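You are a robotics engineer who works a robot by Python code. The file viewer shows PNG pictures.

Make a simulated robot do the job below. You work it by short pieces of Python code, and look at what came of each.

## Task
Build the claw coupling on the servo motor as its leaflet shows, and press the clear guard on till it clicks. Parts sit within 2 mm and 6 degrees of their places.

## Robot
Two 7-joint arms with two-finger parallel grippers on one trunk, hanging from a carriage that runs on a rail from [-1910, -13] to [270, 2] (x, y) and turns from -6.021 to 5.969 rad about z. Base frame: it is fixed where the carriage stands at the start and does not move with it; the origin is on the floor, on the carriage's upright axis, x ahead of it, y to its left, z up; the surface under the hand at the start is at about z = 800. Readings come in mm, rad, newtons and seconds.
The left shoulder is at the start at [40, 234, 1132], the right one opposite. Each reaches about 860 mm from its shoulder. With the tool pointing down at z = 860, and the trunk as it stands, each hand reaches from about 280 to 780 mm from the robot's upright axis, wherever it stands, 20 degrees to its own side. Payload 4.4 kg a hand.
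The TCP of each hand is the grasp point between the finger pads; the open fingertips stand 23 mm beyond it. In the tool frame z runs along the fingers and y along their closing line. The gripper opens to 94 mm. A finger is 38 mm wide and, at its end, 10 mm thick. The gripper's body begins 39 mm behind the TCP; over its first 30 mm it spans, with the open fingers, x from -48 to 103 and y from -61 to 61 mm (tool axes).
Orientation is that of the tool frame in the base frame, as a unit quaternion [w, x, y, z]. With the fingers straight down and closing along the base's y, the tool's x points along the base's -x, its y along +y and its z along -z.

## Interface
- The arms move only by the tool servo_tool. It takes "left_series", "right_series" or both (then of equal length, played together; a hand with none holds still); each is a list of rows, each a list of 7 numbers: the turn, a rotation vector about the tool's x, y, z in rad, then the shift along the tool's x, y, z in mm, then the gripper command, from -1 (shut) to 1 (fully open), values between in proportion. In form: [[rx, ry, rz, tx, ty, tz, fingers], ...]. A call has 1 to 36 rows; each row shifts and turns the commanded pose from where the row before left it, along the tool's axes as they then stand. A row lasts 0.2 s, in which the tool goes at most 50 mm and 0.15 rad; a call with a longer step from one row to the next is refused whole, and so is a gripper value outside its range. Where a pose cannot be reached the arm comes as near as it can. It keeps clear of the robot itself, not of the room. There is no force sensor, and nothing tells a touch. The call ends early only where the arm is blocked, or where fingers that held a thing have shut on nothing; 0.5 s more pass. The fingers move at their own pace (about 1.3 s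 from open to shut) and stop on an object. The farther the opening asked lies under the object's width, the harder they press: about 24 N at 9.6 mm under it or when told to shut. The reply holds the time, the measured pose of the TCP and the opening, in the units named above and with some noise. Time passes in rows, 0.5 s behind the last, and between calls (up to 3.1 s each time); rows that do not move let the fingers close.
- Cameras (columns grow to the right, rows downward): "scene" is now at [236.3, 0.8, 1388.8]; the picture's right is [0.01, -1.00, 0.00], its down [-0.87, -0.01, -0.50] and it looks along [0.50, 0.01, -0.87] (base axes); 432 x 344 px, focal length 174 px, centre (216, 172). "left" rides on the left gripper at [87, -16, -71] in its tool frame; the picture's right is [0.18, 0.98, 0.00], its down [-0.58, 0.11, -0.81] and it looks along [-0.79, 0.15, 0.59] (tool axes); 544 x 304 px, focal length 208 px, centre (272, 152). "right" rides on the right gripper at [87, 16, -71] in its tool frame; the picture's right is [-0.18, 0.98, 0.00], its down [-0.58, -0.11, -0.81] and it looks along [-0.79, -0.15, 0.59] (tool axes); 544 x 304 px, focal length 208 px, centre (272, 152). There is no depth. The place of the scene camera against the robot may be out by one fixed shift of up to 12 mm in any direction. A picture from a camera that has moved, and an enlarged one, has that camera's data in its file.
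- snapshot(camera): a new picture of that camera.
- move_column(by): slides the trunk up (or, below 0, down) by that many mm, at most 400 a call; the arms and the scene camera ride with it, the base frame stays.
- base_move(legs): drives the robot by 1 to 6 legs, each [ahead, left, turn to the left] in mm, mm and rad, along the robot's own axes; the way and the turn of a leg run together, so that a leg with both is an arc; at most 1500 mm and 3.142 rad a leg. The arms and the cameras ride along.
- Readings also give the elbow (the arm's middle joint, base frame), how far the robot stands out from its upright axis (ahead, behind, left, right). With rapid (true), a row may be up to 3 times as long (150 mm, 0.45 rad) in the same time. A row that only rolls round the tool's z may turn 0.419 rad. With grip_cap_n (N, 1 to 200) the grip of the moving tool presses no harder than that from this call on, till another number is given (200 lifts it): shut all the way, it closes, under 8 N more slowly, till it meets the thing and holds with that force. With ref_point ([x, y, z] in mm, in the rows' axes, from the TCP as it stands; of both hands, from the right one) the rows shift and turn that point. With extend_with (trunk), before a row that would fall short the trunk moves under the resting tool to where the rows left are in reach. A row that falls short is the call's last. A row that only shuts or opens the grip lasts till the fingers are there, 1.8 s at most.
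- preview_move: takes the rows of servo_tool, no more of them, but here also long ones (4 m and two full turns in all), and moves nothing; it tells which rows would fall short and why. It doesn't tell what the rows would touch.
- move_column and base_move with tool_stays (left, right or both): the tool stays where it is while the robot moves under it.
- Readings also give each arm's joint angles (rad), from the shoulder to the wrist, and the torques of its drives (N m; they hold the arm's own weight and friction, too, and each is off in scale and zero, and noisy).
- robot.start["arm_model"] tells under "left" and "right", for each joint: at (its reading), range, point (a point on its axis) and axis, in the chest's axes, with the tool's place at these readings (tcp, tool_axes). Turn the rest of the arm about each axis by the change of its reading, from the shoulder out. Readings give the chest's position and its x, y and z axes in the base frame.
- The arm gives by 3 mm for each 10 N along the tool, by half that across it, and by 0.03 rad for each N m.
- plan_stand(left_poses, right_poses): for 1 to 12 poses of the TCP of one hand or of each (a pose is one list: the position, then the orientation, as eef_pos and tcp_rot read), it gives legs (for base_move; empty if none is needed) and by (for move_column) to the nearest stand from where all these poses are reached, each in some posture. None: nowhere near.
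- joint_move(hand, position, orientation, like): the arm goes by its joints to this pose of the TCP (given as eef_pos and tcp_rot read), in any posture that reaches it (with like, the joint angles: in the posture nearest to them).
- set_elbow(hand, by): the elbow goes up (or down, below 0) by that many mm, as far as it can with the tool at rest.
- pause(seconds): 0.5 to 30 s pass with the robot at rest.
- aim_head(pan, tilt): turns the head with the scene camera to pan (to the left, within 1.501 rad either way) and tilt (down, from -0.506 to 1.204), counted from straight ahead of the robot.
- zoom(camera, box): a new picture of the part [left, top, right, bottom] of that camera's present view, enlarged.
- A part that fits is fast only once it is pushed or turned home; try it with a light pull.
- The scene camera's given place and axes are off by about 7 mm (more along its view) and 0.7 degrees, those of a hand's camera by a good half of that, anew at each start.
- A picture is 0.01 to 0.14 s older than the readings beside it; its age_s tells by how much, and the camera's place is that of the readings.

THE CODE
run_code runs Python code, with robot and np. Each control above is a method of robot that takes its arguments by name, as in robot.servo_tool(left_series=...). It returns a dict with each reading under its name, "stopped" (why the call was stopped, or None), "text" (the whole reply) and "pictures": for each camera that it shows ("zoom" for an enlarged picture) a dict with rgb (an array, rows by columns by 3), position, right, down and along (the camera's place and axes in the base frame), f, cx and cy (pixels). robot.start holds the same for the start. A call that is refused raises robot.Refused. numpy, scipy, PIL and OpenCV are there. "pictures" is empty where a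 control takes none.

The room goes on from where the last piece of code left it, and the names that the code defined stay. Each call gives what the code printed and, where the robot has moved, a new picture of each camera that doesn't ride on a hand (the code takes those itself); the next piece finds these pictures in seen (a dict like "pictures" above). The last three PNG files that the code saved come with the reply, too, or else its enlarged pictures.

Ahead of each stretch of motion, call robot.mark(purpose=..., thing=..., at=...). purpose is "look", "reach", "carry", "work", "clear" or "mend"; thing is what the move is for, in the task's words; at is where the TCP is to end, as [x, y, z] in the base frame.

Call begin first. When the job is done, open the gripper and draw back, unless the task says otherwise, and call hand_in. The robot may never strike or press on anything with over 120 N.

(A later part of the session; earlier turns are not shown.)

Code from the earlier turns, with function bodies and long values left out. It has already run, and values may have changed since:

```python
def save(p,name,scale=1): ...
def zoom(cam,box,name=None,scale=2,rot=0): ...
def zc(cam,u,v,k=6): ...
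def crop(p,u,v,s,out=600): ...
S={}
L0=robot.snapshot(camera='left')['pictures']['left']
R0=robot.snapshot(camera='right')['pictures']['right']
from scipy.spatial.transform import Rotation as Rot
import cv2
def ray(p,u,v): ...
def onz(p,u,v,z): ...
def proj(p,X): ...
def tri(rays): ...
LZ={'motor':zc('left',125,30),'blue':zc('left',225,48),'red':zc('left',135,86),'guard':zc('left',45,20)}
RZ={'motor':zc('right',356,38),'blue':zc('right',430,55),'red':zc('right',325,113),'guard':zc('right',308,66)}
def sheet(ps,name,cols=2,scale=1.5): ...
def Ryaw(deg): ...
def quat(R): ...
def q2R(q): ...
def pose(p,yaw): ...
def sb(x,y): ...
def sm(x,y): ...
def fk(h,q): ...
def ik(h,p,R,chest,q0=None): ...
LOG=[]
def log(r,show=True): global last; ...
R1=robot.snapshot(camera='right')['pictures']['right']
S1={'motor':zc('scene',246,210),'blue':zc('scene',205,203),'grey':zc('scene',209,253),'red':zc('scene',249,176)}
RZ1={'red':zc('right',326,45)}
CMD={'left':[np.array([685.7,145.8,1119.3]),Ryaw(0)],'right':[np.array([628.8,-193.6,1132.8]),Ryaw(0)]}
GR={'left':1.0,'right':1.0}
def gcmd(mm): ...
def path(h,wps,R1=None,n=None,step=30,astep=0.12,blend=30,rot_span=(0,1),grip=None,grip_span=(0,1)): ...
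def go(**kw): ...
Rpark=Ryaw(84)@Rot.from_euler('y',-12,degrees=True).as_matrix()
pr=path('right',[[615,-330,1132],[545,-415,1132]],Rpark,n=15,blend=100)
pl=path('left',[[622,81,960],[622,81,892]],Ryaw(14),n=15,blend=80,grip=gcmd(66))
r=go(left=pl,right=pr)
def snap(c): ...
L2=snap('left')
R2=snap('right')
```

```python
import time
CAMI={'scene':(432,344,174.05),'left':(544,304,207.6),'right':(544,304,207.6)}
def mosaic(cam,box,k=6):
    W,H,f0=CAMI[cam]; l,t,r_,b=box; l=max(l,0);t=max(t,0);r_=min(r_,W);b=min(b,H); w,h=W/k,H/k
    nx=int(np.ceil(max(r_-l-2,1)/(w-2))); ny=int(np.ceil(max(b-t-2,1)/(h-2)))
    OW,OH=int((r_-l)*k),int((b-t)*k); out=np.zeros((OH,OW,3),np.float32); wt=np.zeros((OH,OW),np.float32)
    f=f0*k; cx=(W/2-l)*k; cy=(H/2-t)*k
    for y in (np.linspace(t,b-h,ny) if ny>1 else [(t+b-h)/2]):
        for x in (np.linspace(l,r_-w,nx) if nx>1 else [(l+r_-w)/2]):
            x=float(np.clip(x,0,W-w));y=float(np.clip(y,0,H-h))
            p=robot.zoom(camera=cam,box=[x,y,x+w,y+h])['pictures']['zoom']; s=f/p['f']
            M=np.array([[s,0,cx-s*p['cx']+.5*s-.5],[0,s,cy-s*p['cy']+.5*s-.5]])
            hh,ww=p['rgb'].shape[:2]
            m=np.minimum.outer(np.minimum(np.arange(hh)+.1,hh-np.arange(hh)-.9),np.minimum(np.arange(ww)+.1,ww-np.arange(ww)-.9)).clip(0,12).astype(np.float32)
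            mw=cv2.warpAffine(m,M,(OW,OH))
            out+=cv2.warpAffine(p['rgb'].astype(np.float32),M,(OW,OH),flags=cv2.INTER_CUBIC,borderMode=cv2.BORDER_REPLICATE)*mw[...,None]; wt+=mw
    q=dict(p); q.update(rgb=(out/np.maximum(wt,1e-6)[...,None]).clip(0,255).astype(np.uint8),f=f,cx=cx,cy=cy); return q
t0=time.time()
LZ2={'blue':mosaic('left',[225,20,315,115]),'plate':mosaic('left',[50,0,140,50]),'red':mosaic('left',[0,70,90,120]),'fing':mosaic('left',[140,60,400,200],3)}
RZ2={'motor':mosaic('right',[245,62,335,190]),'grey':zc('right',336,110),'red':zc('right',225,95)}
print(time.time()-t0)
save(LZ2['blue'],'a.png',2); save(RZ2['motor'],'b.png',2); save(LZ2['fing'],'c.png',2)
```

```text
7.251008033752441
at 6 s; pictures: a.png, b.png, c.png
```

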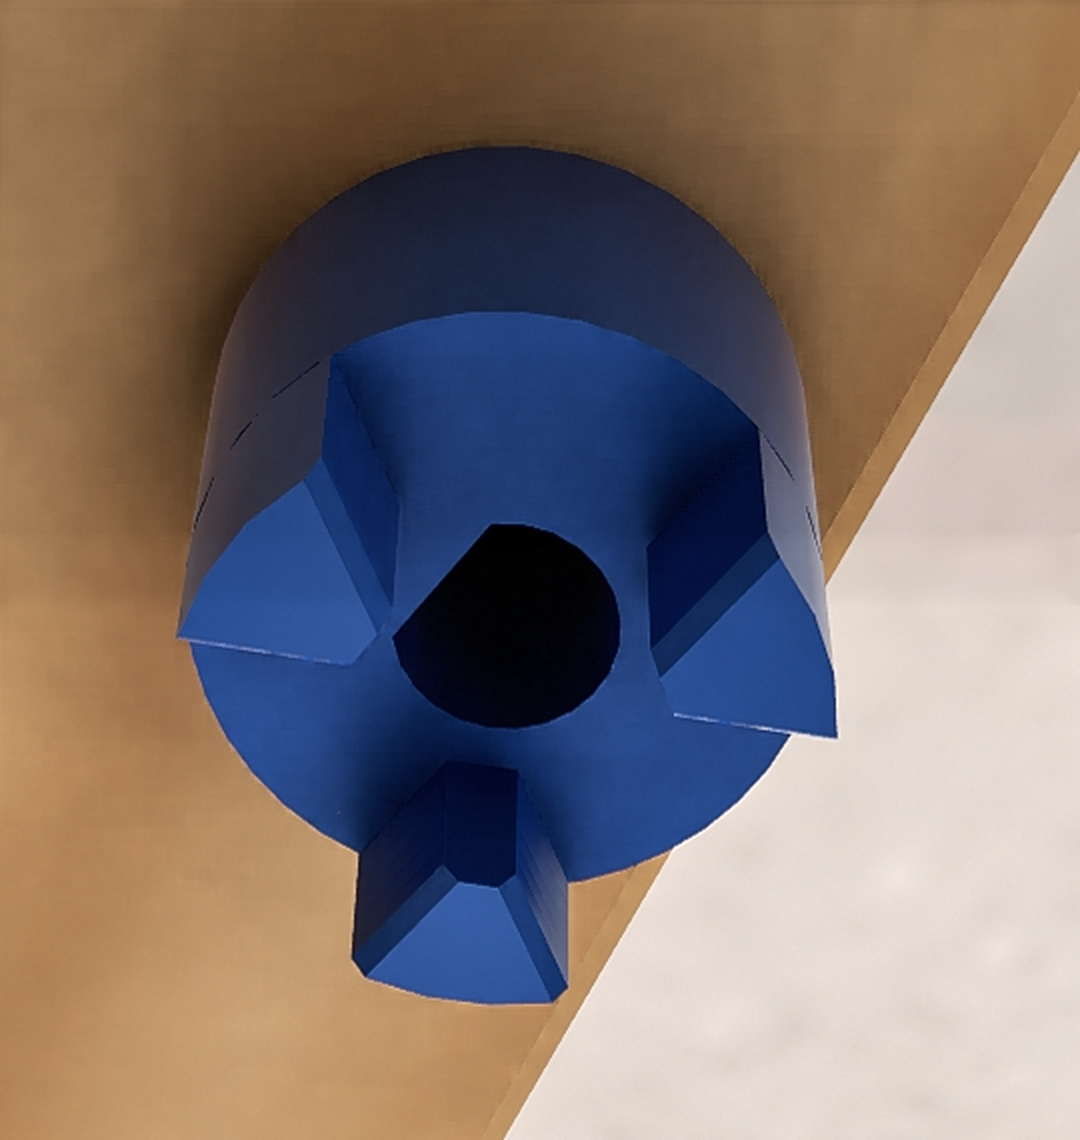

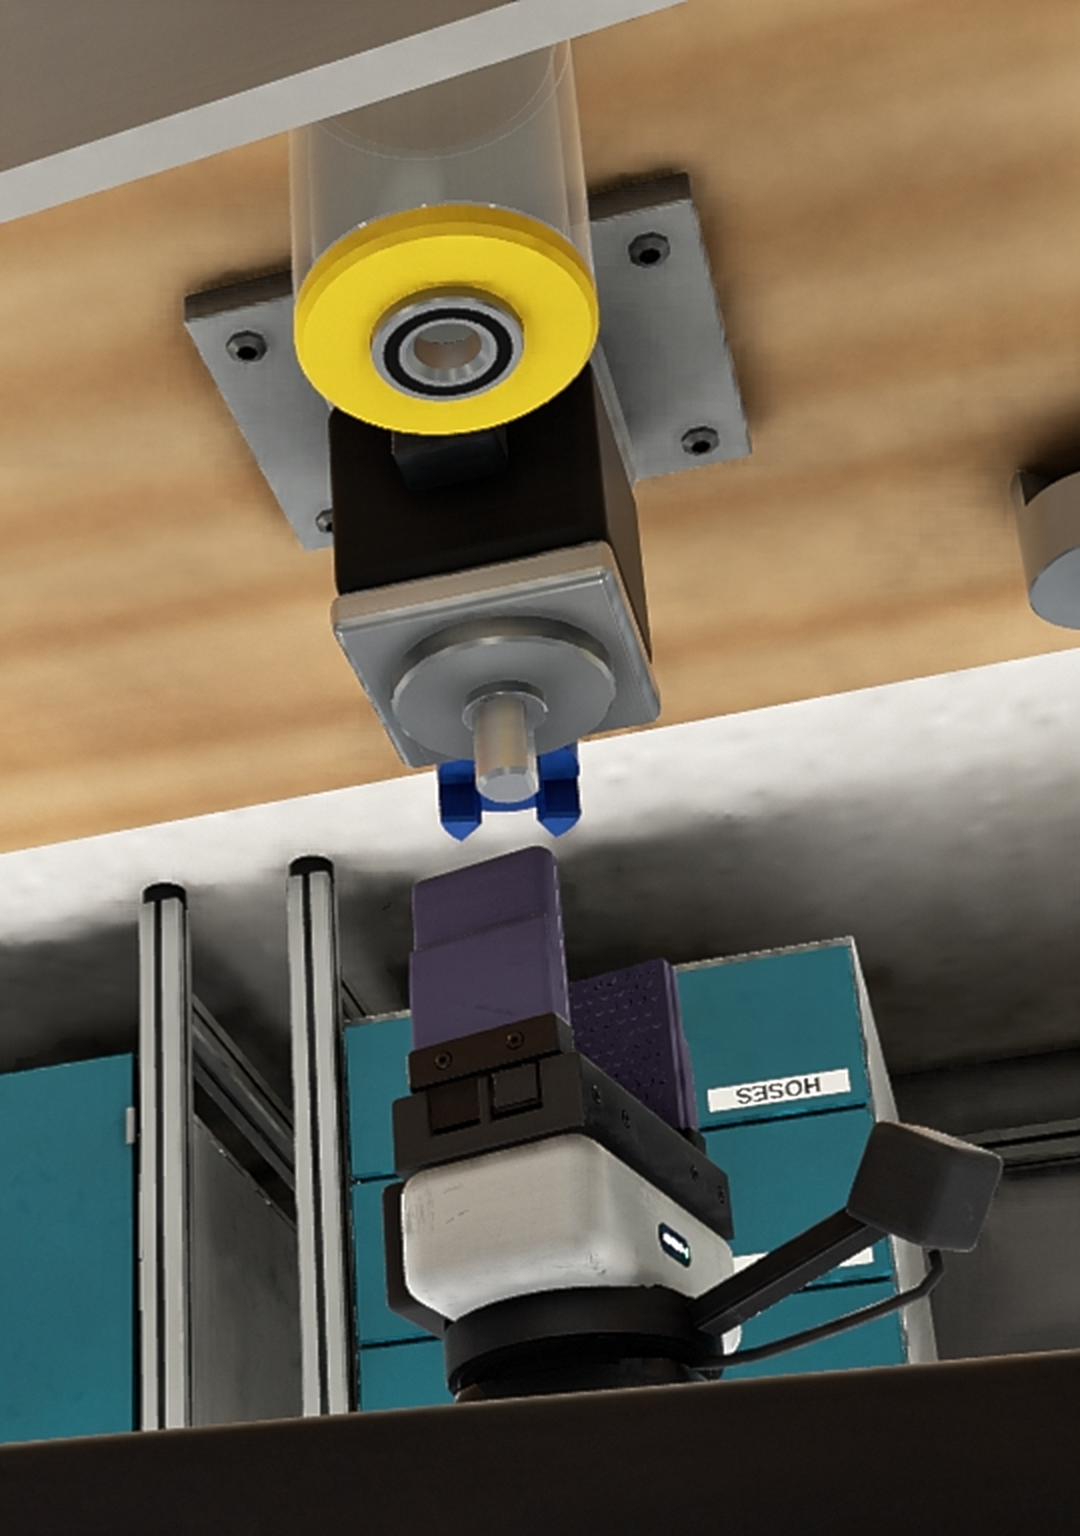

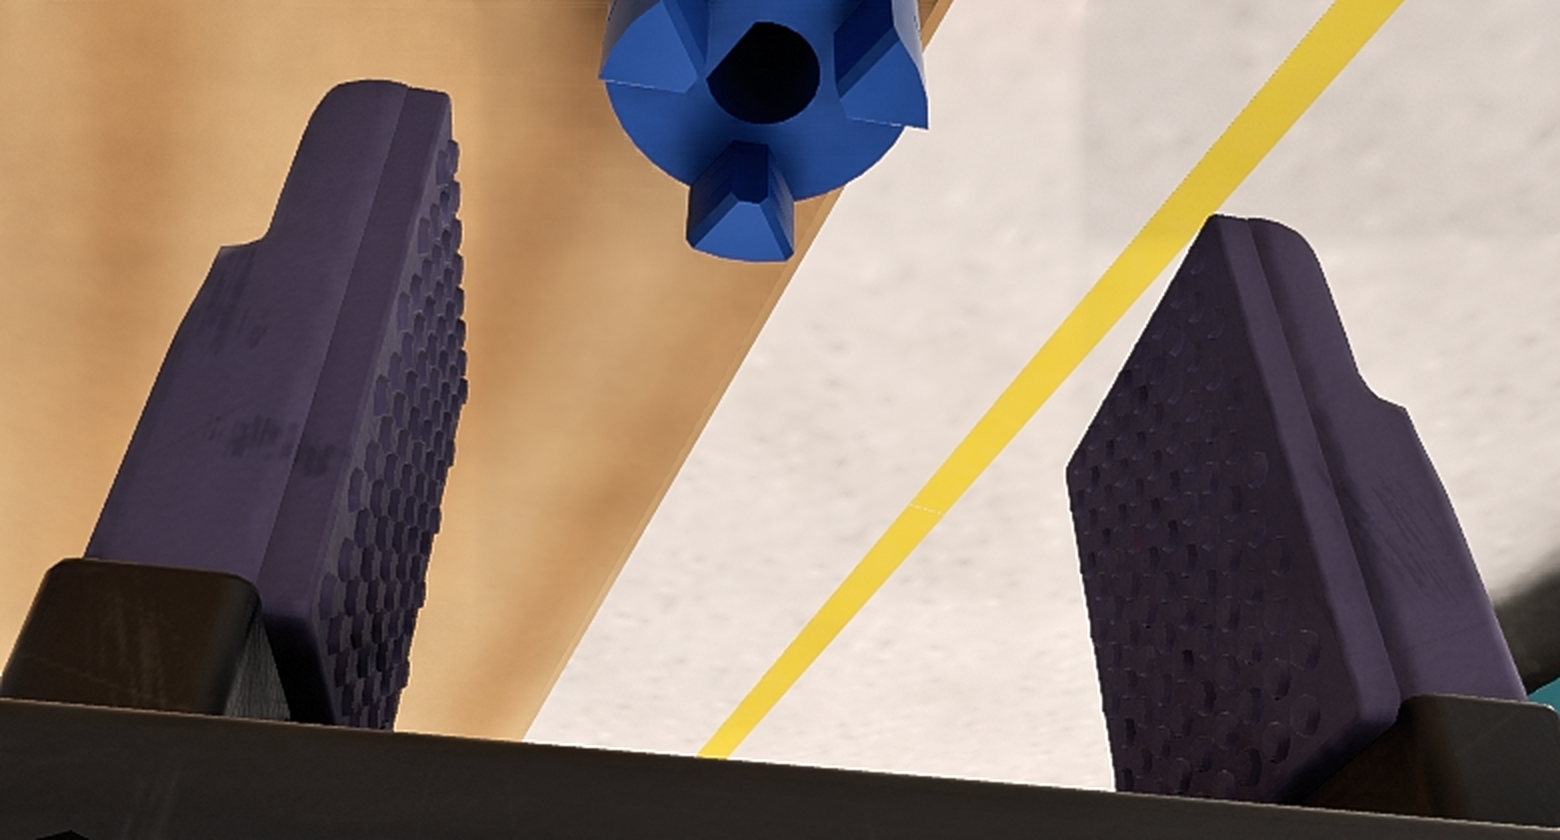

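```python
open('vis.py','w').write(r'''
import numpy as np, cv2
from PIL import Image
from scipy.spatial.transform import Rotation as Rot
from scipy.ndimage import map_coordinates, gaussian_filter
class TD(dict):
    used=None
    def __getitem__(s,k):
        if s.used is not None: s.used.add(k)
        return dict.__getitem__(s,k)
PAR=TD(); PRI={}
def add(n,v,s): PAR[n]=float(v); PRI[n]=(float(v),s)
def adds(s,**kw):
    for k,v in kw.items(): add(k,v,s)
def add6(n,v,sr,st):
    sr=np.broadcast_to(sr,3); st=np.broadcast_to(st,3)
    for i in range(6): add(n+'.%d'%i,v[i],sr[i] if i<3 else st[i-3])
def v6(n): return np.array([PAR[n+'.%d'%i] for i in range(6)])
def ex(v): return cv2.Rodrigues(np.asarray(v,float))[0]
def rz(a): c,s=np.cos(a),np.sin(a); return np.array([[c,-s,0],[s,c,0],[0,0,1]])
def orth(M): u,_,v=np.linalg.svd(M); return u@v
SHOT={}; INST={}; MODEL={}; INSIDE={}; BLK={}
def shot(n,cam,p,objs,sr=.0015,st=.7,opening=None):
    SHOT[n]=dict(cam=cam,R=orth(np.c_[p['right'],p['down'],p['along']]),t=np.array(p['position'],float),objs=objs,opening=opening); add6(n,np.zeros(6),sr,st)
def campose(n):
    s=SHOT[n]; a=v6(n); m=v6(s['cam'])
    return ex(a[:3])@s['R']@ex(m[:3]), s['t']+a[3:]+s['R']@m[3:]
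def cpic(n,p):
    R,t=campose(n); q=dict(p); q.update(position=t,right=R[:,0],down=R[:,1],along=R[:,2]); return q
def pr(p,R,t,X):
    Y=(X-t)@R; return Y[:,:2]/Y[:,2:]*p['f']+[p['cx'],p['cy']]
def arc(r,z,a0=0,a1=2*np.pi,n=72):
    a=a0+(a1-a0)*(np.arange(n)+.5)/n; c,s=np.cos(a),np.sin(a)
    return np.c_[r*c,r*s,np.full(n,z),-s,c,0*a]
def seg(a,b,n=8,m=.12):
    a=np.array(a,float);b=np.array(b,float); u=np.linspace(m,1-m,n)[:,None]; d=(b-a)/np.linalg.norm(b-a)
    return np.c_[a+(b-a)*u,np.tile(d,(n,1))]
def sil(c,r,z0,z1,n=10):
    a=np.arctan2(c[1],c[0]); b=np.arccos(min(r/np.hypot(c[0],c[1]),.999))
    return np.vstack([seg([r*np.cos(a+s*b),r*np.sin(a+s*b),z0],[r*np.cos(a+s*b),r*np.sin(a+s*b),z1],n) for s in (1,-1)])
def rep(E,k,mirror=False):
    if mirror: E=np.vstack([E,E*[1,-1,1,1,-1,1]])
    return np.vstack([np.c_[E[:,:3]@rz(2*np.pi*i/k).T,E[:,3:]@rz(2*np.pi*i/k).T] for i in range(k)])
def edges(sn,inst,names=None):
    R,t=campose(sn); m,f=INST[inst]; Ro,to=f(sn); d=MODEL[m](Ro.T@(t-to))
    ks=[k for k in d if names is None or k in names]; Es=[d[k]() for k in ks]
    E=np.vstack(Es); lab=np.concatenate([[k]*len(e) for k,e in zip(ks,Es)])
    return R,t,E[:,:3]@Ro.T+to,E[:,3:]@Ro.T,lab
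def visible(sn,X,t):
    D=t-X; D/=np.linalg.norm(D,axis=1)[:,None]; ss=np.r_[np.arange(.5,6,.5),np.arange(6,110,1.5)]
    Q=(X[:,None]+D[:,None]*ss[None,:,None]).reshape(-1,3); hid=np.zeros(len(Q),bool)
    for o in SHOT[sn]['objs']:
        m,f=INST[o]; Ro,to=f(sn); hid|=INSIDE[m]((Q-to)@Ro,sn)
    return ~hid.reshape(len(X),-1).any(1)
EDG={}
def measure(key,w):
    sn,p,inst,names,sig=EDG[key]
    R,t,X,T,lab=edges(sn,inst,names); uv=pr(p,R,t,X); tv=pr(p,R,t,X+.05*T)-uv; tl=np.linalg.norm(tv,axis=1); tv/=tl[:,None]; nv=tv[:,::-1]*[1,-1]
    H,W=p['rgb'].shape[:2]
    ok=visible(sn,X,t)&(uv[:,0]>w+3)&(uv[:,0]<W-w-3)&(uv[:,1]>w+3)&(uv[:,1]<H-w-3)
    if 'sm' not in p: p['sm']=gaussian_filter(np.sqrt(p['rgb'].astype(np.float32)+20)*22,(.6,.6,0))
    s=np.arange(-w-1,w+1.01,.25); Q=uv[:,None,None]+nv[:,None,None]*s[None,:,None,None]+tv[:,None,None]*np.array([-1.5,-.5,.5,1.5])[None,None,:,None]-.5
    I=np.stack([map_coordinates(p['sm'][...,c],[Q[...,1],Q[...,0]],order=1,mode='nearest').mean(2) for c in range(3)],-1)
    G=np.linalg.norm(I[:,4:]-I[:,:-4],axis=2); s=s[2:-2]; G=gaussian_filter(G,(0,1.2))
    pk=np.zeros_like(G,bool); pk[:,1:-1]=(G[:,1:-1]>G[:,:-2])&(G[:,1:-1]>=G[:,2:])
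    sc=np.where(pk&(G>4),np.sqrt(G)*np.exp(-.5*(s/(.7*w))**2),0); j=sc.argmax(1); ii=np.arange(len(G)); ok&=sc[ii,j]>0; j=j.clip(1,len(s)-2)
    a,b,c=G[ii,j-1],G[ii,j],G[ii,j+1]; off=s[j]+.25*.5*(a-c)/np.minimum(a-2*b+c,-1e-9)
    idx=np.where(ok)[0]; q=(uv+nv*off[:,None])[idx]; n_=nv[idx]; wt=np.clip(b[idx]/15,.4,1)
    dist=np.linalg.norm(X.mean(0)-t); sg=np.hypot(sig,.06*p['f']/dist)
    def res():
        R,t,X,_,_=edges(sn,inst,names); return ((pr(p,R,t,X[idx])-q)*n_).sum(1)*wt/sg
    BLK[key]=dict(f=res,rob=True,q=q,lab=lab[idx],sg=sg,wt=wt,idx=idx)
def addpt(key,sn,p,uv,fX,sig=1.0):
    uv=np.array(uv,float)
    def res():
        R,t=campose(sn); return (pr(p,R,t,np.atleast_2d(fX(sn)))[0]-uv)/sig
    BLK[key]=dict(f=res,rob=False)
def onobj(inst,fl):
    def f(sn): Ro,to=INST[inst][1](sn); return Ro@np.array(fl(),float)+to
    return f
COV={}
def solve(keys=None,free=None,it=4):
    keys=list(BLK) if keys is None else keys
    for _ in range(it):
        Js=[]; names={}
        for k in keys:
            b=BLK[k]; PAR.used=set(); r=b['f'](); u=sorted(x for x in PAR.used if PRI[x][1]>0 and (free is None or free(x))); PAR.used=None
            if len(r)==0 or not u: continue
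            J=np.zeros((len(r),len(u)))
            for i,x in enumerate(u):
                v=PAR[x]; PAR[x]=v+1e-5; J[:,i]=(b['f']()-r)/1e-5; PAR[x]=v
            w=.5/np.sqrt(1+(r/1.5)**2) if b['rob'] else np.ones(len(r))
            Js.append(([names.setdefault(x,len(names)) for x in u],J*w[:,None],r*w))
        N=len(names); A=np.zeros((N,N)); g=np.zeros(N)
        for i,J,r in Js: A[np.ix_(i,i)]+=J.T@J; g[i]+=J.T@r
        for x,i in names.items(): A[i,i]+=1/PRI[x][1]**2; g[i]+=(PAR[x]-PRI[x][0])/PRI[x][1]**2
        d=np.linalg.solve(A,-g)
        for x,i in names.items(): PAR[x]+=d[i]
    C=np.linalg.inv(A); COV.update({x:np.sqrt(C[i,i]) for x,i in names.items()})
def show(*pre):
    for p in pre: print(' '.join('%s=%.*f(%.*f)'%(k,4 if COV.get(k,1)<.01 else 2,PAR[k],4 if COV.get(k,1)<.01 else 2,COV.get(k,0)) for k in PAR if k.startswith(p)))
def stats(key):
    b=BLK[key]; r=b['f']()*b['sg']/b['wt']
    print(key,len(r),'mad %.2f'%np.median(abs(r)),' '.join('%s:%d,%.2f'%(l,(b['lab']==l).sum(),np.median(abs(r[b['lab']==l]))) for l in dict.fromkeys(b['lab'])))
def overlay(sn,p,insts,scale=2,flip=False,box=None):
    im=cv2.resize(p['rgb'].astype(np.uint8),None,fx=scale,fy=scale,interpolation=cv2.INTER_CUBIC); U=[]
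    for o in insts:
        R,t,X,T,lab=edges(sn,o); v=visible(sn,X,t); uv=pr(p,R,t,X[v])*scale; U.append(uv)
        for a in uv: cv2.circle(im,(int(round((a[0]-.5)*16)),int(round((a[1]-.5)*16))),18,(0,255,0),-1,cv2.LINE_AA,4)
    im=Image.fromarray(im)
    if box:
        U=np.vstack(U); im=im.crop((max(U[:,0].min()-box,0),max(U[:,1].min()-box,0),min(U[:,0].max()+box,im.width),min(U[:,1].max()+box,im.height)))
    return im.rotate(180) if flip else im
''')
exec(open('vis.py').read())
Pm=PAR
adds(3,b_R=20,b_h=22,b_H=35,b_r=7.3,b_d=5.3,b_xi=9,b_yi=2.2,b_c=1,b_cz=1); add('b_a',.36,.2)
def claws(pf,z0,z1,sgn):
    R,a,xi,yi,c,cz=[Pm[pf+k] for k in ('R','a','xi','yi','c','cz')]; o=np.array([R*np.cos(a),R*np.sin(a)]); i=np.array([xi,yi])
    d=(o-i)/np.linalg.norm(o-i); n=np.array([d[1],-d[0]])*c
    return R,a,o,i,n,z1-sgn*cz
def m_blue(c):
    def cl(k):
        R,a,o,i,n,zc_=claws('b_',Pm['b_h'],Pm['b_H'],1); h,H=Pm['b_h'],Pm['b_H']
        return rep({'base':lambda:seg([*i,h],[*o,h]),'vert':lambda:seg([*o,h],[*o,zc_]),'ch':lambda:seg([*i,zc_],[*o,zc_]),'top':lambda:seg([*(i+n),H],[*(o+n),H]),'arc':lambda:arc(R,H,0,a-.1,5)}[k](),3,True)
    def bore():
        a=np.arccos(Pm['b_d']/Pm['b_r']); return arc(Pm['b_r'],Pm['b_h'],a+.1,2*np.pi-a-.1,36)
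    d=dict(bot=lambda:arc(Pm['b_R'],0,n=100),rim=lambda:rep(arc(Pm['b_R'],Pm['b_h'],.45,2.094-.45,20),3),sil=lambda:sil(c,Pm['b_R'],0,Pm['b_h']),bore=bore,flat=lambda:seg([Pm['b_d'],-4.5,Pm['b_h']],[Pm['b_d'],4.5,Pm['b_h']],10))
    for k in ('base','vert','ch','top','arc'): d['c'+k]=lambda k=k:cl(k)
    return d
def inclaw(Q,pf,e):
    R,a,o,i,n,_=claws(pf,0,0,1); n=n/np.linalg.norm(n); r=np.hypot(Q[:,0],Q[:,1]); th=np.abs((np.arctan2(Q[:,1],Q[:,0])+np.pi/3)%(2*np.pi/3)-np.pi/3)
    x,y=r*np.cos(th),r*np.sin(th); s=(x-i[0])*n[0]+(y-i[1])*n[1]
    return (r<R-e)&(x>i[0]+e)&(s>e),s
def i_blue(Q,sn,e=.12):
    r=np.hypot(Q[:,0],Q[:,1]); z=Q[:,2]; m,s=inclaw(Q,'b_',e)
    return ((r<Pm['b_R']-e)&(z>e)&(z<Pm['b_h']-e)&((r>Pm['b_r']+e)|(Q[:,0]>Pm['b_d']+e)))|(m&(z>1)&(z<Pm['b_H']-e)&(z<Pm['b_H']-1+s-e))
MODEL['blue']=m_blue; INSIDE['blue']=i_blue
adds(4,m_px=60,m_py=42,m_pz=6,m_sx=50,m_sy=32,m_sz=9,m_fw=30,m_fz=80,m_bR=25,m_bz=86,m_cR=9,m_cz=89,m_r=7,m_z=108,m_d=5); adds(.5,m_c=1,m_bc=1); add('m_a',0,.05)
def rect(x,y,z,n): return np.vstack([seg([x,-y,z],[x,y,z],n),seg([x,y,z],[-x,y,z],n),seg([-x,y,z],[-x,-y,z],n),seg([-x,-y,z],[x,-y,z],n)])
def m_motor(c):
    def D(r,d,z):
        a=np.arccos(d/r); w=r*np.sin(a); E=np.vstack([arc(r,z,np.pi+a+.08,3*np.pi-a-.08,36),seg([-d,w,z],[-d,-w,z],10)]); Rz=rz(Pm['m_a']); return np.c_[E[:,:3]@Rz.T,E[:,3:]@Rz.T]
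    return dict(plate=lambda:rect(Pm['m_px'],Pm['m_py'],Pm['m_pz'],25),boss=lambda:arc(Pm['m_bR']-Pm['m_bc'],Pm['m_bz'],n=96),boss2=lambda:arc(Pm['m_bR'],Pm['m_bz']-Pm['m_bc'],n=96),boss0=lambda:arc(Pm['m_bR'],Pm['m_fz'],n=96),
      col=lambda:arc(Pm['m_cR'],Pm['m_cz'],n=48),top=lambda:D(Pm['m_r']-Pm['m_c'],Pm['m_d']-Pm['m_c'],Pm['m_z']),top2=lambda:D(Pm['m_r'],Pm['m_d'],Pm['m_z']-Pm['m_c']),ssil=lambda:sil(c,Pm['m_r'],Pm['m_cz']+2,Pm['m_z']-1))
def i_motor(Q,sn,e=.12):
    r=np.hypot(Q[:,0],Q[:,1]); z=Q[:,2]; x=abs(Q[:,0]); y=abs(Q[:,1])
    k=np.clip(z-Pm['m_z']+Pm['m_c'],0,9)+e
    return ((x<Pm['m_px']-e)&(y<Pm['m_py']-e)&(z<Pm['m_pz']-e))|((x<31)&(y<31)&(z<Pm['m_fz']-e))|((x<15)&(Q[:,1]<0)&(y<43)&(z>25)&(z<62))|((r<Pm['m_bR']-e-np.clip(z-Pm['m_bz']+Pm['m_bc'],0,9))&(z<Pm['m_bz']-e))|((r<Pm['m_cR']-e)&(z<Pm['m_cz']-e))|((r<Pm['m_r']-k)&(-Q[:,0]<Pm['m_d']-k)&(z<Pm['m_z']-e))
MODEL['motor']=m_motor; INSIDE['motor']=i_motor
adds(3,r_R=19.3,r_h=14,r_w=2.7,r_r=5,r_cR=9,r_c=.8)
def m_red(c):
    R,h,w,cc=[Pm['r_'+k] for k in ('R','h','w','c')]
    return dict(hole=lambda:arc(Pm['r_r'],h,n=36),tip=lambda:rep(seg([R,-w+cc,h],[R,w-cc,h],4,.2),6),tipb=lambda:rep(seg([R,-w+cc,0],[R,w-cc,0],4,.2),6),vert=lambda:rep(seg([R,w,cc],[R,w,h-cc],7),6,True),
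      side=lambda:rep(seg([10,w,h-cc],[R,w,h-cc],6),6,True),top=lambda:rep(seg([10,w-cc,h],[R,w-cc,h],6),6,True),sideb=lambda:rep(seg([10,w,cc],[R,w,cc],6),6,True))
def i_red(Q,sn,e=.12):
    r=np.hypot(Q[:,0],Q[:,1]); z=Q[:,2]; th=np.abs((np.arctan2(Q[:,1],Q[:,0])+np.pi/6)%(np.pi/3)-np.pi/6)
    return (z>e)&(z<Pm['r_h']-e)&(r>Pm['r_r']+e)&((r<Pm['r_cR'])|((r*np.cos(th)<Pm['r_R']-e)&(r*np.sin(th)<Pm['r_w']-e-np.clip(z-Pm['r_h']+Pm['r_c'],0,9))))
MODEL['red']=m_red; INSIDE['red']=i_red
adds(4,u_R=28,u_h=77,u_z=79,u_r1=12,u_r2=9,u_r3=7.5,u_ri=25.3,u_c=1,u_y=72)
def m_guard(c):
    return dict(k1=lambda:arc(Pm['u_r1'],Pm['u_z']),k2=lambda:arc(Pm['u_r2'],Pm['u_z']),rim=lambda:arc(Pm['u_R'],Pm['u_h']-Pm['u_c'],n=96),yb=lambda:arc(Pm['u_R'],Pm['u_y'],n=96),bot=lambda:arc(Pm['u_R'],0,n=96),sil=lambda:sil(c,Pm['u_R'],0,Pm['u_y'],24))
def i_guard(Q,sn,e=.12):
    r=np.hypot(Q[:,0],Q[:,1]); z=Q[:,2]; return (r<Pm['u_R']-e-np.clip(z-Pm['u_h']+Pm['u_c'],0,9))&(z>e)&(z<Pm['u_h']-e)&(r>6)
MODEL['guard']=m_guard; INSIDE['guard']=i_guard; PRI['u_c']=(1,0)
adds(3,g_R=20,g_h=13,g_H=35,g_r=6,g_z=75,g_xi=9,g_yi=2.2,g_c=1,g_cz=1); add('g_a',.36,.2); add('g_sc',1,.5); PRI['g_z']=(75,15)
def m_grey(c):
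    def cl(k):
        R,a,o,i,n,zc_=claws('g_',0,0,-1); h=Pm['g_h']
        return rep({'vert':lambda:seg([*o,zc_],[*o,h]),'ch':lambda:seg([*i,zc_],[*o,zc_]),'arc':lambda:arc(R,0,0,a-.1,6)}[k](),3,True)
    d=dict(rimt=lambda:arc(Pm['g_R'],Pm['g_H'],n=100),rim=lambda:rep(arc(Pm['g_R'],Pm['g_h'],.45,2.094-.45,20),3),sil=lambda:sil(c,Pm['g_R'],Pm['g_h'],Pm['g_H']),ssil=lambda:sil(c,Pm['g_r'],Pm['g_H'],Pm['g_z']-1,16),
      top=lambda:arc(Pm['g_r']-Pm['g_sc'],Pm['g_z'],n=36),top2=lambda:arc(Pm['g_r'],Pm['g_z']-Pm['g_sc'],n=36))
    for k in ('vert','ch','arc'): d['c'+k]=lambda k=k:cl(k)
    return d
def i_grey(Q,sn,e=.12):
    r=np.hypot(Q[:,0],Q[:,1]); z=Q[:,2]; m,s=inclaw(Q,'g_',e)
    return ((r<Pm['g_R']-e)&(z>Pm['g_h']+e)&(z<Pm['g_H']-e))|(m&(z>e)&(z<20))|((r<Pm['g_r']-e-np.clip(z-Pm['g_z']+Pm['g_sc'],0,9))&(z>20)&(z<Pm['g_z']-e))
MODEL['grey']=m_grey; INSIDE['grey']=i_grey
add('tz',800,10)
def table_inst(n,m,x,y,a):
    add(n+'.x',x,20);add(n+'.y',y,20);add(n+'.a',np.radians(a),1)
    INST[n]=(m,lambda sn:(rz(Pm[n+'.a']),np.array([Pm[n+'.x'],Pm[n+'.y'],Pm['tz']])))
table_inst('M','motor',601,-67,0);table_inst('B0','blue',622,81,-106);table_inst('R0','red',750,-112,1);table_inst('U0','guard',585,-155,0);table_inst('G0','grey',462,22,-5); PRI['U0.a']=(0,0)
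add6('scene',np.zeros(6),.01,8);add6('left',np.zeros(6),.006,3);add6('right',np.zeros(6),.006,3)
T0=['M','B0','R0','U0','G0']
for n,c,p in [('s0','scene',S['motor']),('s1','scene',S1['motor']),('l0','left',L0),('r0','right',R0),('r1','right',R1),('l2','left',L2),('r2','right',R2)]: shot(n,c,p,T0)
sg={'fl':(1,1),'fr':(1,-1),'nl':(-1,1),'nr':(-1,-1)}
def feat(n):
    if n[:2]=='s_': a,b=sg[n[2:]]; return onobj('M',lambda:[a*Pm['m_sx'],b*Pm['m_sy'],Pm['m_sz']])
    if n[:2]=='p_': a,b=sg[n[2:]]; return onobj('M',lambda:[a*Pm['m_px'],b*Pm['m_py'],Pm['m_pz']])
    o,k={'shaft':('M','m_z'),'guard':('U0','u_z'),'red':('R0','r_h'),'blue':('B0','b_h'),'gtop':('G0','g_z'),'gbody':('G0','g_H'),'boss':('M','m_bz'),'col':('M','m_cz')}[n]; return onobj(o,lambda:[0,0,Pm[k]])
def pts(sn,p,sc,sig=1.0,**kw):
    for n,uv in kw.items(): addpt('pt.'+sn+'.'+n,sn,p,np.array(uv)/sc,feat(n),sig)
pts('s0',S['motor'],3,s_fl=(448,435),s_nl=(457,789),s_nr=(772,789),p_fl=(400,403),p_nl=(406,841),p_nr=(826,841),shaft=(650,319),guard=(1101,487),red=(789,53),boss=(641,386))
pts('s0',S['blue'],3,blue=(625,290),gtop=(844,881),gbody=(852,966))
pts('s1',S1['motor'],2,s_fl=(201,193),s_nl=(210,505),s_nr=(453,506),p_fl=(164,163),p_nl=(169,548),p_nr=(495,548),shaft=(362,214),guard=(712,317),boss=(353,247))
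pts('s1',S1['blue'],2,blue=(304,319));pts('s1',S1['red'],2,red=(421,273));pts('s1',S1['grey'],2,gtop=(422,324),gbody=(430,344))
pts('l0',LZ['motor'],1.5,1.5,s_fl=(748,356),shaft=(219,367));pts('l0',LZ['blue'],1.5,blue=(406,236));pts('l0',LZ['red'],1.5,red=(398,247));pts('l0',LZ['guard'],1.5,2,guard=(331,82))
pts('r0',RZ['motor'],1.5,s_nr=(232,185),s_nl=(582,115),p_nr=(174,134),p_nl=(648,40));pts('r0',RZ['guard'],1.5,s_fr=(646,322),guard=(410,313));pts('r0',RZ['blue'],1.5,blue=(423,239));pts('r0',RZ['red'],1.5,red=(415,247))
pts('r1',RZ1['red'],2.5,red=(694,410))
pts('r2',RZ2['motor'],2,s_fr=(246,351),s_nr=(650,254),s_nl=(701,445),p_fr=(185,320),p_nr=(692,197),p_nl=(751,453),p_fl=(305,550),shaft=(508,785),guard=(448,352),boss=(504,697),col=(505,710))
pts('l2',LZ2['blue'],2,1.5,blue=(507,628));pts('l2',L2,2,.7,s_fl=(206,41),p_fl=(249,83))
solve(it=6); show('tz','M.','B0','R0','U0','G0','m_','b_h','r_h','u_z','g_','scene','left','right')
print({k:np.round(BLK[k]['f'](),1) for k in BLK if abs(BLK[k]['f']()).max()>1})
sheet([overlay('l2',LZ2['blue'],['B0'],1.5),overlay('r2',RZ2['motor'],['M','U0'],2,box=20),overlay('l0',LZ['motor'],['M'],1.5),overlay('r1',RZ1['red'],['R0'],4,box=20)],'a.png',2,1)
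```

```text
tz=798.97(2.56)
M.x=600.87(1.00) M.y=-62.74(1.13) M.a=0.0082(0.0034)
B0.x=627.38(1.28) B0.y=83.16(1.41) B0.a=-1.85(1.00)
R0.x=757.01(1.33) R0.y=-112.41(1.13) R0.a=0.02(1.00)
U0.x=588.96(0.93) U0.y=-154.88(1.03) U0.a=0.00(0.00)
G0.x=464.76(1.31) G0.y=27.02(1.42) G0.a=-0.09(1.00)
m_px=55.96(0.24) m_py=44.09(0.21) m_pz=6.74(1.28) m_sx=45.26(0.20) m_sy=33.23(0.17) m_sz=9.33(1.27) m_fw=30.00(0.00) m_fz=80.00(0.00) m_bR=25.00(0.00) m_bz=90.27(1.30) m_cR=9.00(0.00) m_cz=93.46(1.33) m_r=7.00(0.00) m_z=112.48(1.28) m_d=5.00(0.00) m_c=1.00(0.00) m_bc=1.00(0.00) m_a=0.00(0.00)
b_h=21.09(1.41)
r_h=11.54(1.46)
u_z=74.47(1.30)
g_R=20.00(0.00) g_h=13.00(0.00) g_H=32.86(1.96) g_r=6.00(0.00) g_z=73.43(2.21) g_xi=9.00(0.00) g_yi=2.20(0.00) g_c=1.00(0.00) g_cz=1.00(0.00) g_a=0.36(0.00) g_sc=1.00(0.00)
scene.0=-0.0032(0.0030) scene.1=-0.0114(0.0031) scene.2=-0.0006(0.0031) scene.3=2.08(2.23) scene.4=-3.62(2.25) scene.5=1.22(2.39)
left.0=-0.0051(0.0028) left.1=-0.0004(0.0032) left.2=-0.0010(0.0030) left.3=1.02(1.58) left.4=0.55(1.92) left.5=2.78(1.62)
right.0=-0.0001(0.0026) right.1=-0.0066(0.0031) right.2=-0.0023(0.0024) right.3=1.23(1.42) right.4=-0.47(2.00) right.5=-3.43(1.68)
{'pt.s1.gtop': array([-0.1,  1.1]), 'pt.r0.p_nl': array([ 0.3, -1.3]), 'pt.r2.p_nr': array([-1. , -0.1]), 'pt.l2.s_fl': array([-0.8,  1.6])}
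at 6 s; pictures: a.png
```

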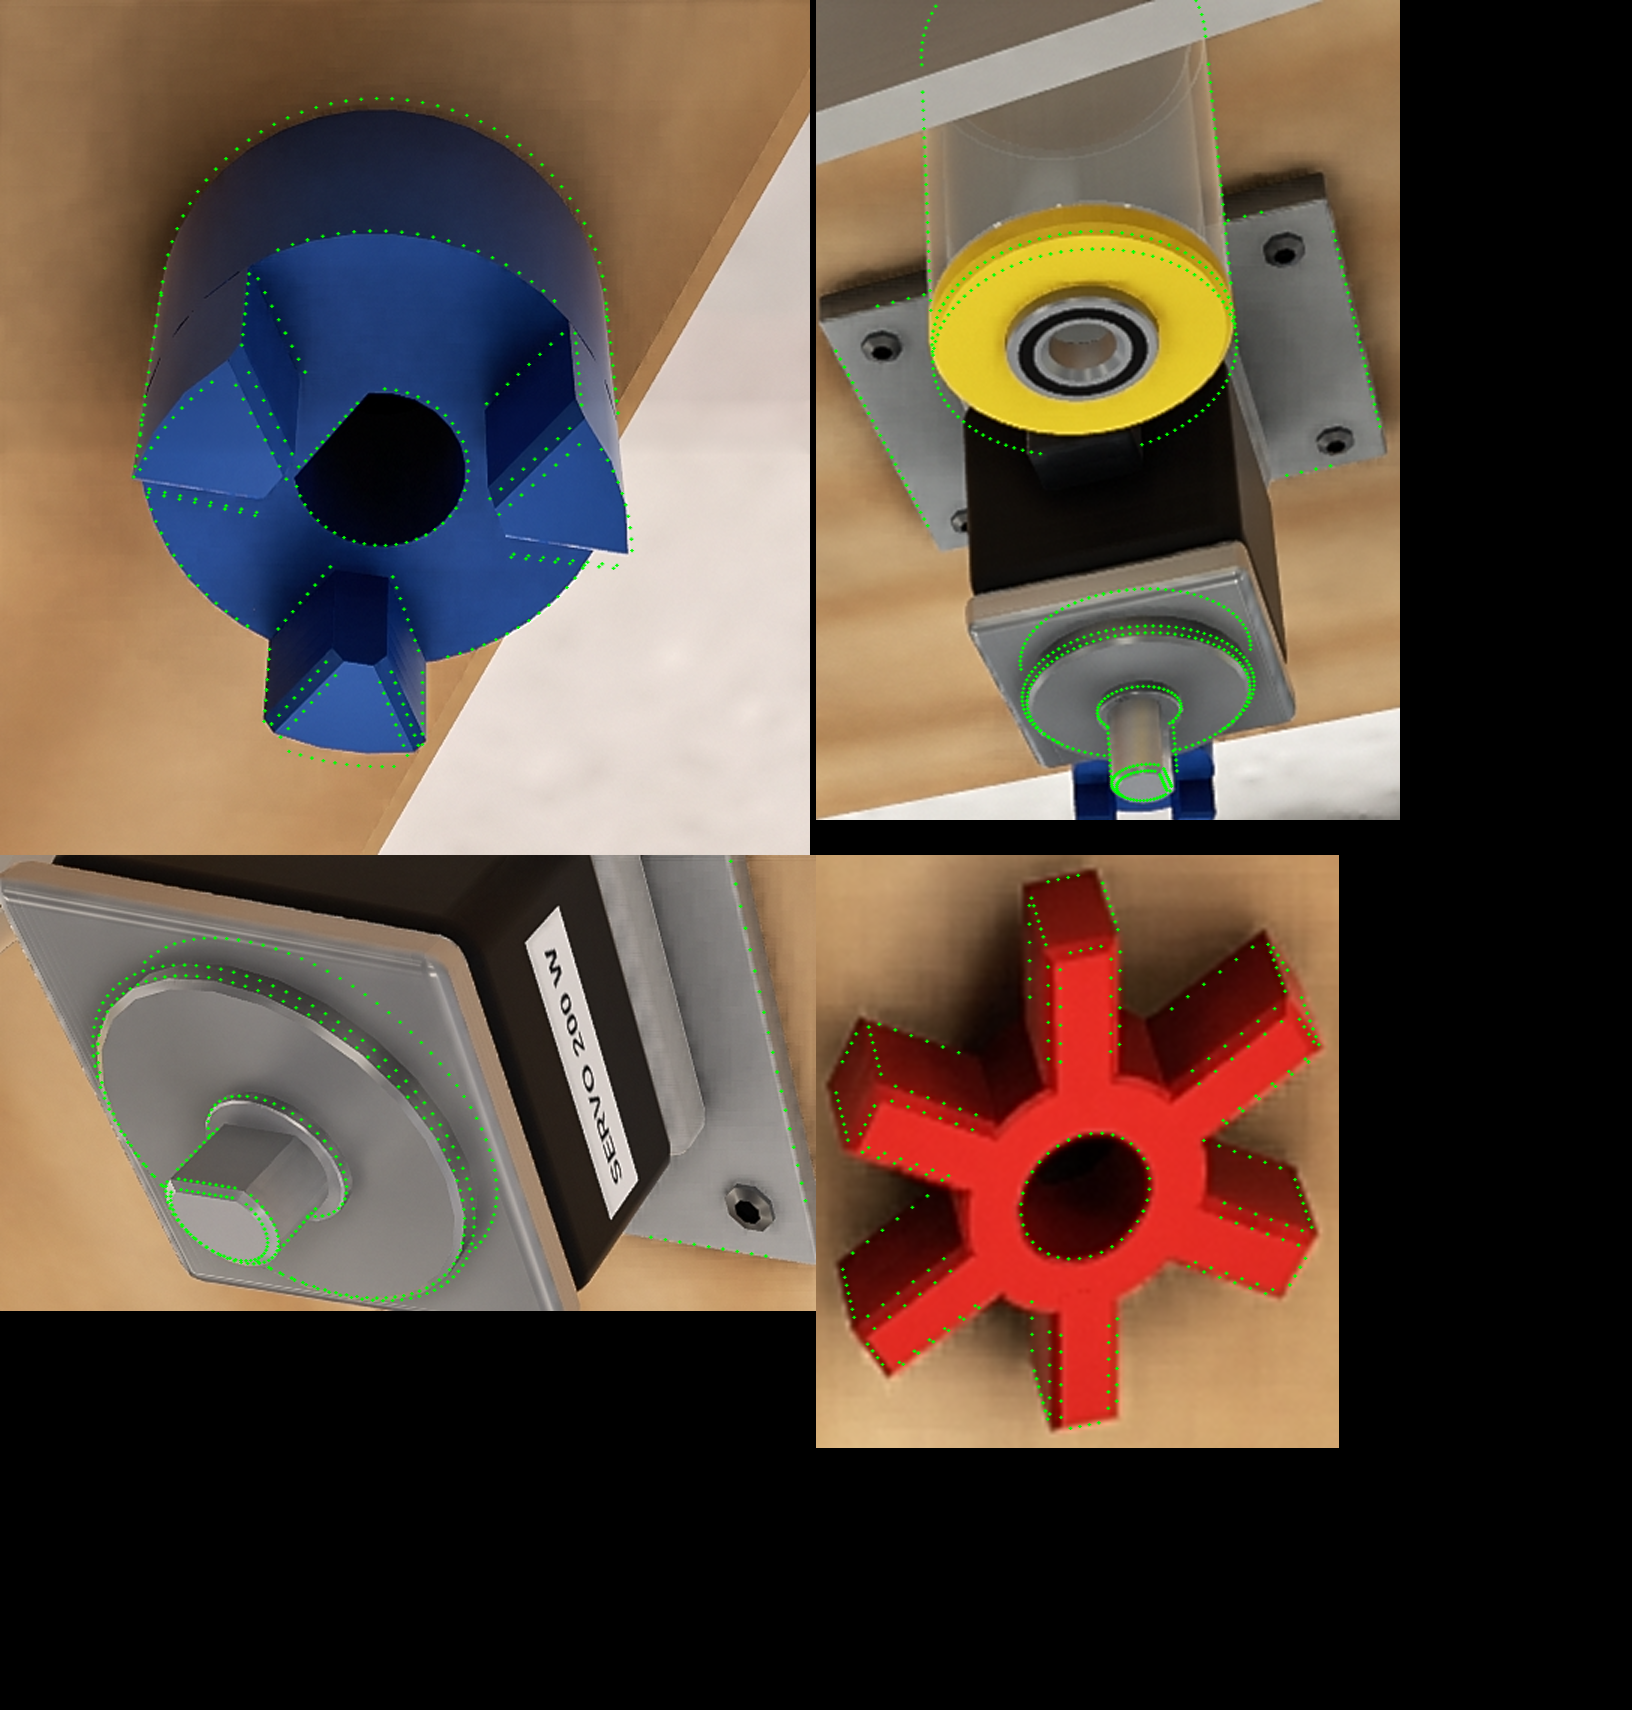

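```python
def setp(**kw):
    for k,v in kw.items(): PAR[k]=float(v); PRI[k]=(float(v),PRI[k][1])
dz=1.2
for k in ('m_pz','m_sz','m_bz','m_cz','m_z','b_h','r_h','u_z','g_H','g_z'): setp(**{k:PAR[k]-dz})
PAR['tz']+=dz
setp(b_H=PAR['b_h']+12,m_fz=PAR['m_bz']-5,m_bR=24.6,m_r=6.8,m_d=4.8,u_h=PAR['u_z']-2,u_y=PAR['u_z']-7.5,u_r1=11.5,u_r2=9,g_h=12,b_R=19.8,b_r=7.1,b_d=5.1,b_a=.38)
def E(sn,p,inst,names=None,sig=.35,tag=''):
    k=sn+'.'+inst+tag; EDG[k]=(sn,p,inst,names,sig); return k
bn=['bot','rim','sil','bore','flat','cvert','carc']; rn=['hole','tip','vert','side','tipb','top']; mn=['plate','boss','top','ssil']; un=['k1','k2','yb','rim']
for sn,p in [('s0',S['blue']),('s1',S1['blue']),('l0',LZ['blue']),('r0',RZ['blue'])]: E(sn,p,'B0',bn)
E('l2',LZ2['blue'],'B0')
for sn,p in [('s0',S['red']),('s1',S1['red']),('l0',LZ['red']),('r0',RZ['red']),('r1',RZ1['red']),('l2',LZ2['red'])]: E(sn,p,'R0',rn)
for sn,p in [('s0',S['motor']),('s1',S1['motor']),('r2',RZ2['motor'])]: E(sn,p,'M',mn); E(sn,p,'U0',un)
E('l0',LZ['motor'],'M'); E('r0',RZ['motor'],'M',['plate']); E('l2',LZ2['plate'],'M',['plate']); E('l0',LZ['guard'],'U0',un); E('r0',RZ['guard'],'U0')
gn=['rimt','rim','sil','ssil','top2','cvert']
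E('s0',S['grey'],'G0',gn);E('s1',S1['grey'],'G0',['rimt','top2']);E('r2',RZ2['grey'],'G0',gn)
t0=time.time()
for w in (4,3,2):
    for k in EDG: measure(k,w*(2 if k.startswith('l2') else 1))
    solve(it=3)
print(time.time()-t0)
show('tz','M.','B0','R0','U0','G0','m_','b_','r_','u_','g_','scene','left','right','l2')
for k in EDG: stats(k)
sheet([overlay('l2',LZ2['blue'],['B0'],1.5),overlay('r2',RZ2['motor'],['M','U0'],2,box=20),overlay('l0',LZ['motor'],['M'],1.5),overlay('l2',LZ2['red'],['R0'],2,box=20)],'a.png',2,1)
sheet([overlay('s0',S['grey'],['G0'],6,box=30),overlay('r2',RZ2['grey'],['G0'],4,True,box=30),overlay('r0',RZ['guard'],['U0'],2.5,True,box=20)],'b.png',3,1)
```

```text
3.5925052165985107
tz=799.91(2.13)
M.x=600.72(0.80) M.y=-64.24(0.81) M.a=0.0071(0.0025)
B0.x=627.89(1.01) B0.y=81.09(1.03) B0.a=-1.8407(0.0024)
R0.x=756.70(0.81) R0.y=-113.99(0.81) R0.a=0.0265(0.0024)
U0.x=589.04(0.72) U0.y=-156.20(0.73) U0.a=0.00(0.00)
G0.x=465.56(1.00) G0.y=25.61(1.01) G0.a=-0.1469(0.0057)
m_px=56.06(0.14) m_py=44.06(0.11) m_pz=6.64(0.13) m_sx=45.09(0.16) m_sy=33.19(0.14) m_sz=9.06(0.24) m_fw=30.00(0.00) m_fz=84.10(0.34) m_bR=24.51(0.08) m_bz=90.37(0.25) m_cR=9.00(0.04) m_cz=94.09(0.27) m_r=7.01(0.03) m_z=112.48(0.30) m_d=5.12(0.06) m_c=1.17(0.03) m_bc=0.55(0.06) m_a=-0.00(0.02)
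b_R=19.99(0.05) b_h=19.54(0.07) b_H=31.59(0.10) b_r=7.13(0.03) b_d=5.13(0.04) b_xi=9.21(2.60) b_yi=1.83(1.49) b_c=0.99(0.04) b_cz=1.45(0.10) b_a=0.3701(0.0010)
r_R=19.50(0.05) r_h=11.61(0.06) r_w=2.81(0.01) r_r=4.94(0.02) r_cR=9.00(0.00) r_c=0.80(0.02)
u_R=28.07(0.07) u_h=70.82(0.21) u_z=74.45(0.22) u_r1=11.90(0.03) u_r2=9.07(0.03) u_r3=7.50(0.00) u_ri=25.30(0.00) u_c=1.00(0.00) u_y=65.99(0.21)
g_R=20.00(0.05) g_h=10.95(0.21) g_H=30.71(0.21) g_r=5.96(0.04) g_z=70.78(0.53) g_xi=9.00(3.00) g_yi=2.20(3.00) g_c=1.00(3.00) g_cz=1.00(3.00) g_a=0.3780(0.0048) g_sc=1.05(0.47)
scene.0=-0.0023(0.0012) scene.1=-0.0097(0.0016) scene.2=-0.0013(0.0023) scene.3=2.58(1.25) scene.4=-3.21(1.49) scene.5=1.85(2.03)
left.0=-0.0072(0.0012) left.1=-0.0022(0.0021) left.2=-0.0007(0.0017) left.3=-0.46(1.17) left.4=-0.47(1.81) left.5=2.45(1.45)
right.0=0.0010(0.0011) right.1=-0.0083(0.0023) right.2=-0.0023(0.0015) right.3=1.02(0.91) right.4=0.09(1.80) right.5=-3.20(1.32)
l2.0=0.0002(0.0011) l2.1=-0.0004(0.0011) l2.2=-0.0005(0.0011) l2.3=0.12(0.55) l2.4=0.01(0.55) l2.5=0.11(0.57)
s0.B0 251 mad 0.10 bot:52,0.12 rim:57,0.05 sil:20,0.43 bore:34,0.14 flat:10,0.06 cvert:48,0.09 carc:30,0.11
s1.B0 253 mad 0.08 bot:51,0.12 rim:58,0.05 sil:20,0.27 bore:36,0.06 flat:10,0.02 cvert:48,0.11 carc:30,0.07
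l0.B0 237 mad 0.10 bot:51,0.07 rim:57,0.05 sil:20,0.28 bore:29,0.12 flat:10,0.02 cvert:40,0.26 carc:30,0.11
r0.B0 232 mad 0.12 bot:51,0.06 rim:54,0.13 sil:20,0.76 bore:31,0.08 flat:6,0.41 cvert:40,0.12 carc:30,0.11
l2.B0 343 mad 0.17 bot:47,0.13 rim:52,0.16 sil:20,0.20 bore:36,0.16 flat:10,0.18 cbase:28,0.27 cvert:40,0.12 cch:32,0.14 ctop:48,0.26 carc:30,0.41
s0.R0 273 mad 0.17 hole:36,0.10 tip:24,0.67 tipb:12,0.11 vert:63,0.10 side:70,0.22 top:68,0.14
s1.R0 277 mad 0.16 hole:36,0.07 tip:24,0.48 tipb:12,0.09 vert:63,0.08 side:72,0.31 top:70,0.22
l0.R0 277 mad 0.25 hole:36,0.20 tip:24,1.32 tipb:12,0.11 vert:63,0.17 side:71,0.18 top:71,0.33
r0.R0 275 mad 0.21 hole:36,0.11 tip:21,1.35 tipb:12,0.12 vert:63,0.16 side:71,0.23 top:72,0.24
r1.R0 276 mad 0.25 hole:36,0.12 tip:24,1.33 tipb:12,0.14 vert:63,0.20 side:72,0.24 top:69,0.28
l2.R0 215 mad 0.70 hole:36,0.73 tip:14,2.08 tipb:12,0.19 vert:47,0.59 side:50,0.32 top:56,0.99
s0.M 225 mad 0.21 plate:64,0.25 boss:95,0.12 top:46,0.26 ssil:20,0.22
s0.U0 288 mad 0.10 k1:72,0.07 k2:72,0.07 rim:95,0.11 yb:49,0.22
s1.M 224 mad 0.17 plate:63,0.29 boss:96,0.10 top:45,0.22 ssil:20,0.27
s1.U0 285 mad 0.09 k1:72,0.06 k2:72,0.08 rim:94,0.09 yb:47,0.28
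r2.M 199 mad 0.15 plate:61,0.23 boss:84,0.15 top:43,0.10 ssil:11,0.35
r2.U0 278 mad 0.19 k1:72,0.21 k2:72,0.20 rim:86,0.18 yb:48,0.16
l0.M 321 mad 0.26 plate:26,0.12 boss:86,0.32 boss2:44,1.21 boss0:27,0.88 col:34,0.12 top:41,0.22 top2:46,0.12 ssil:17,0.20
r0.M 50 mad 0.26 plate:50,0.26
l2.M 15 mad 0.23 plate:15,0.23
l0.U0 210 mad 0.13 k1:58,0.11 k2:72,0.08 rim:57,0.14 yb:23,0.46
r0.U0 365 mad 0.15 k1:72,0.05 k2:72,0.17 rim:95,0.16 yb:47,0.14 bot:31,0.44 sil:48,0.42
s0.G0 229 mad 0.19 rimt:91,0.15 rim:26,0.19 sil:20,0.22 ssil:32,0.34 top2:36,0.12 cvert:24,0.23
s1.G0 136 mad 0.15 rimt:100,0.18 top2:36,0.12
r2.G0 218 mad 0.19 rimt:90,0.25 rim:27,0.09 sil:20,0.37 ssil:32,0.18 top2:26,0.13 cvert:23,0.17
at 6 s; pictures: a.png, b.png
```

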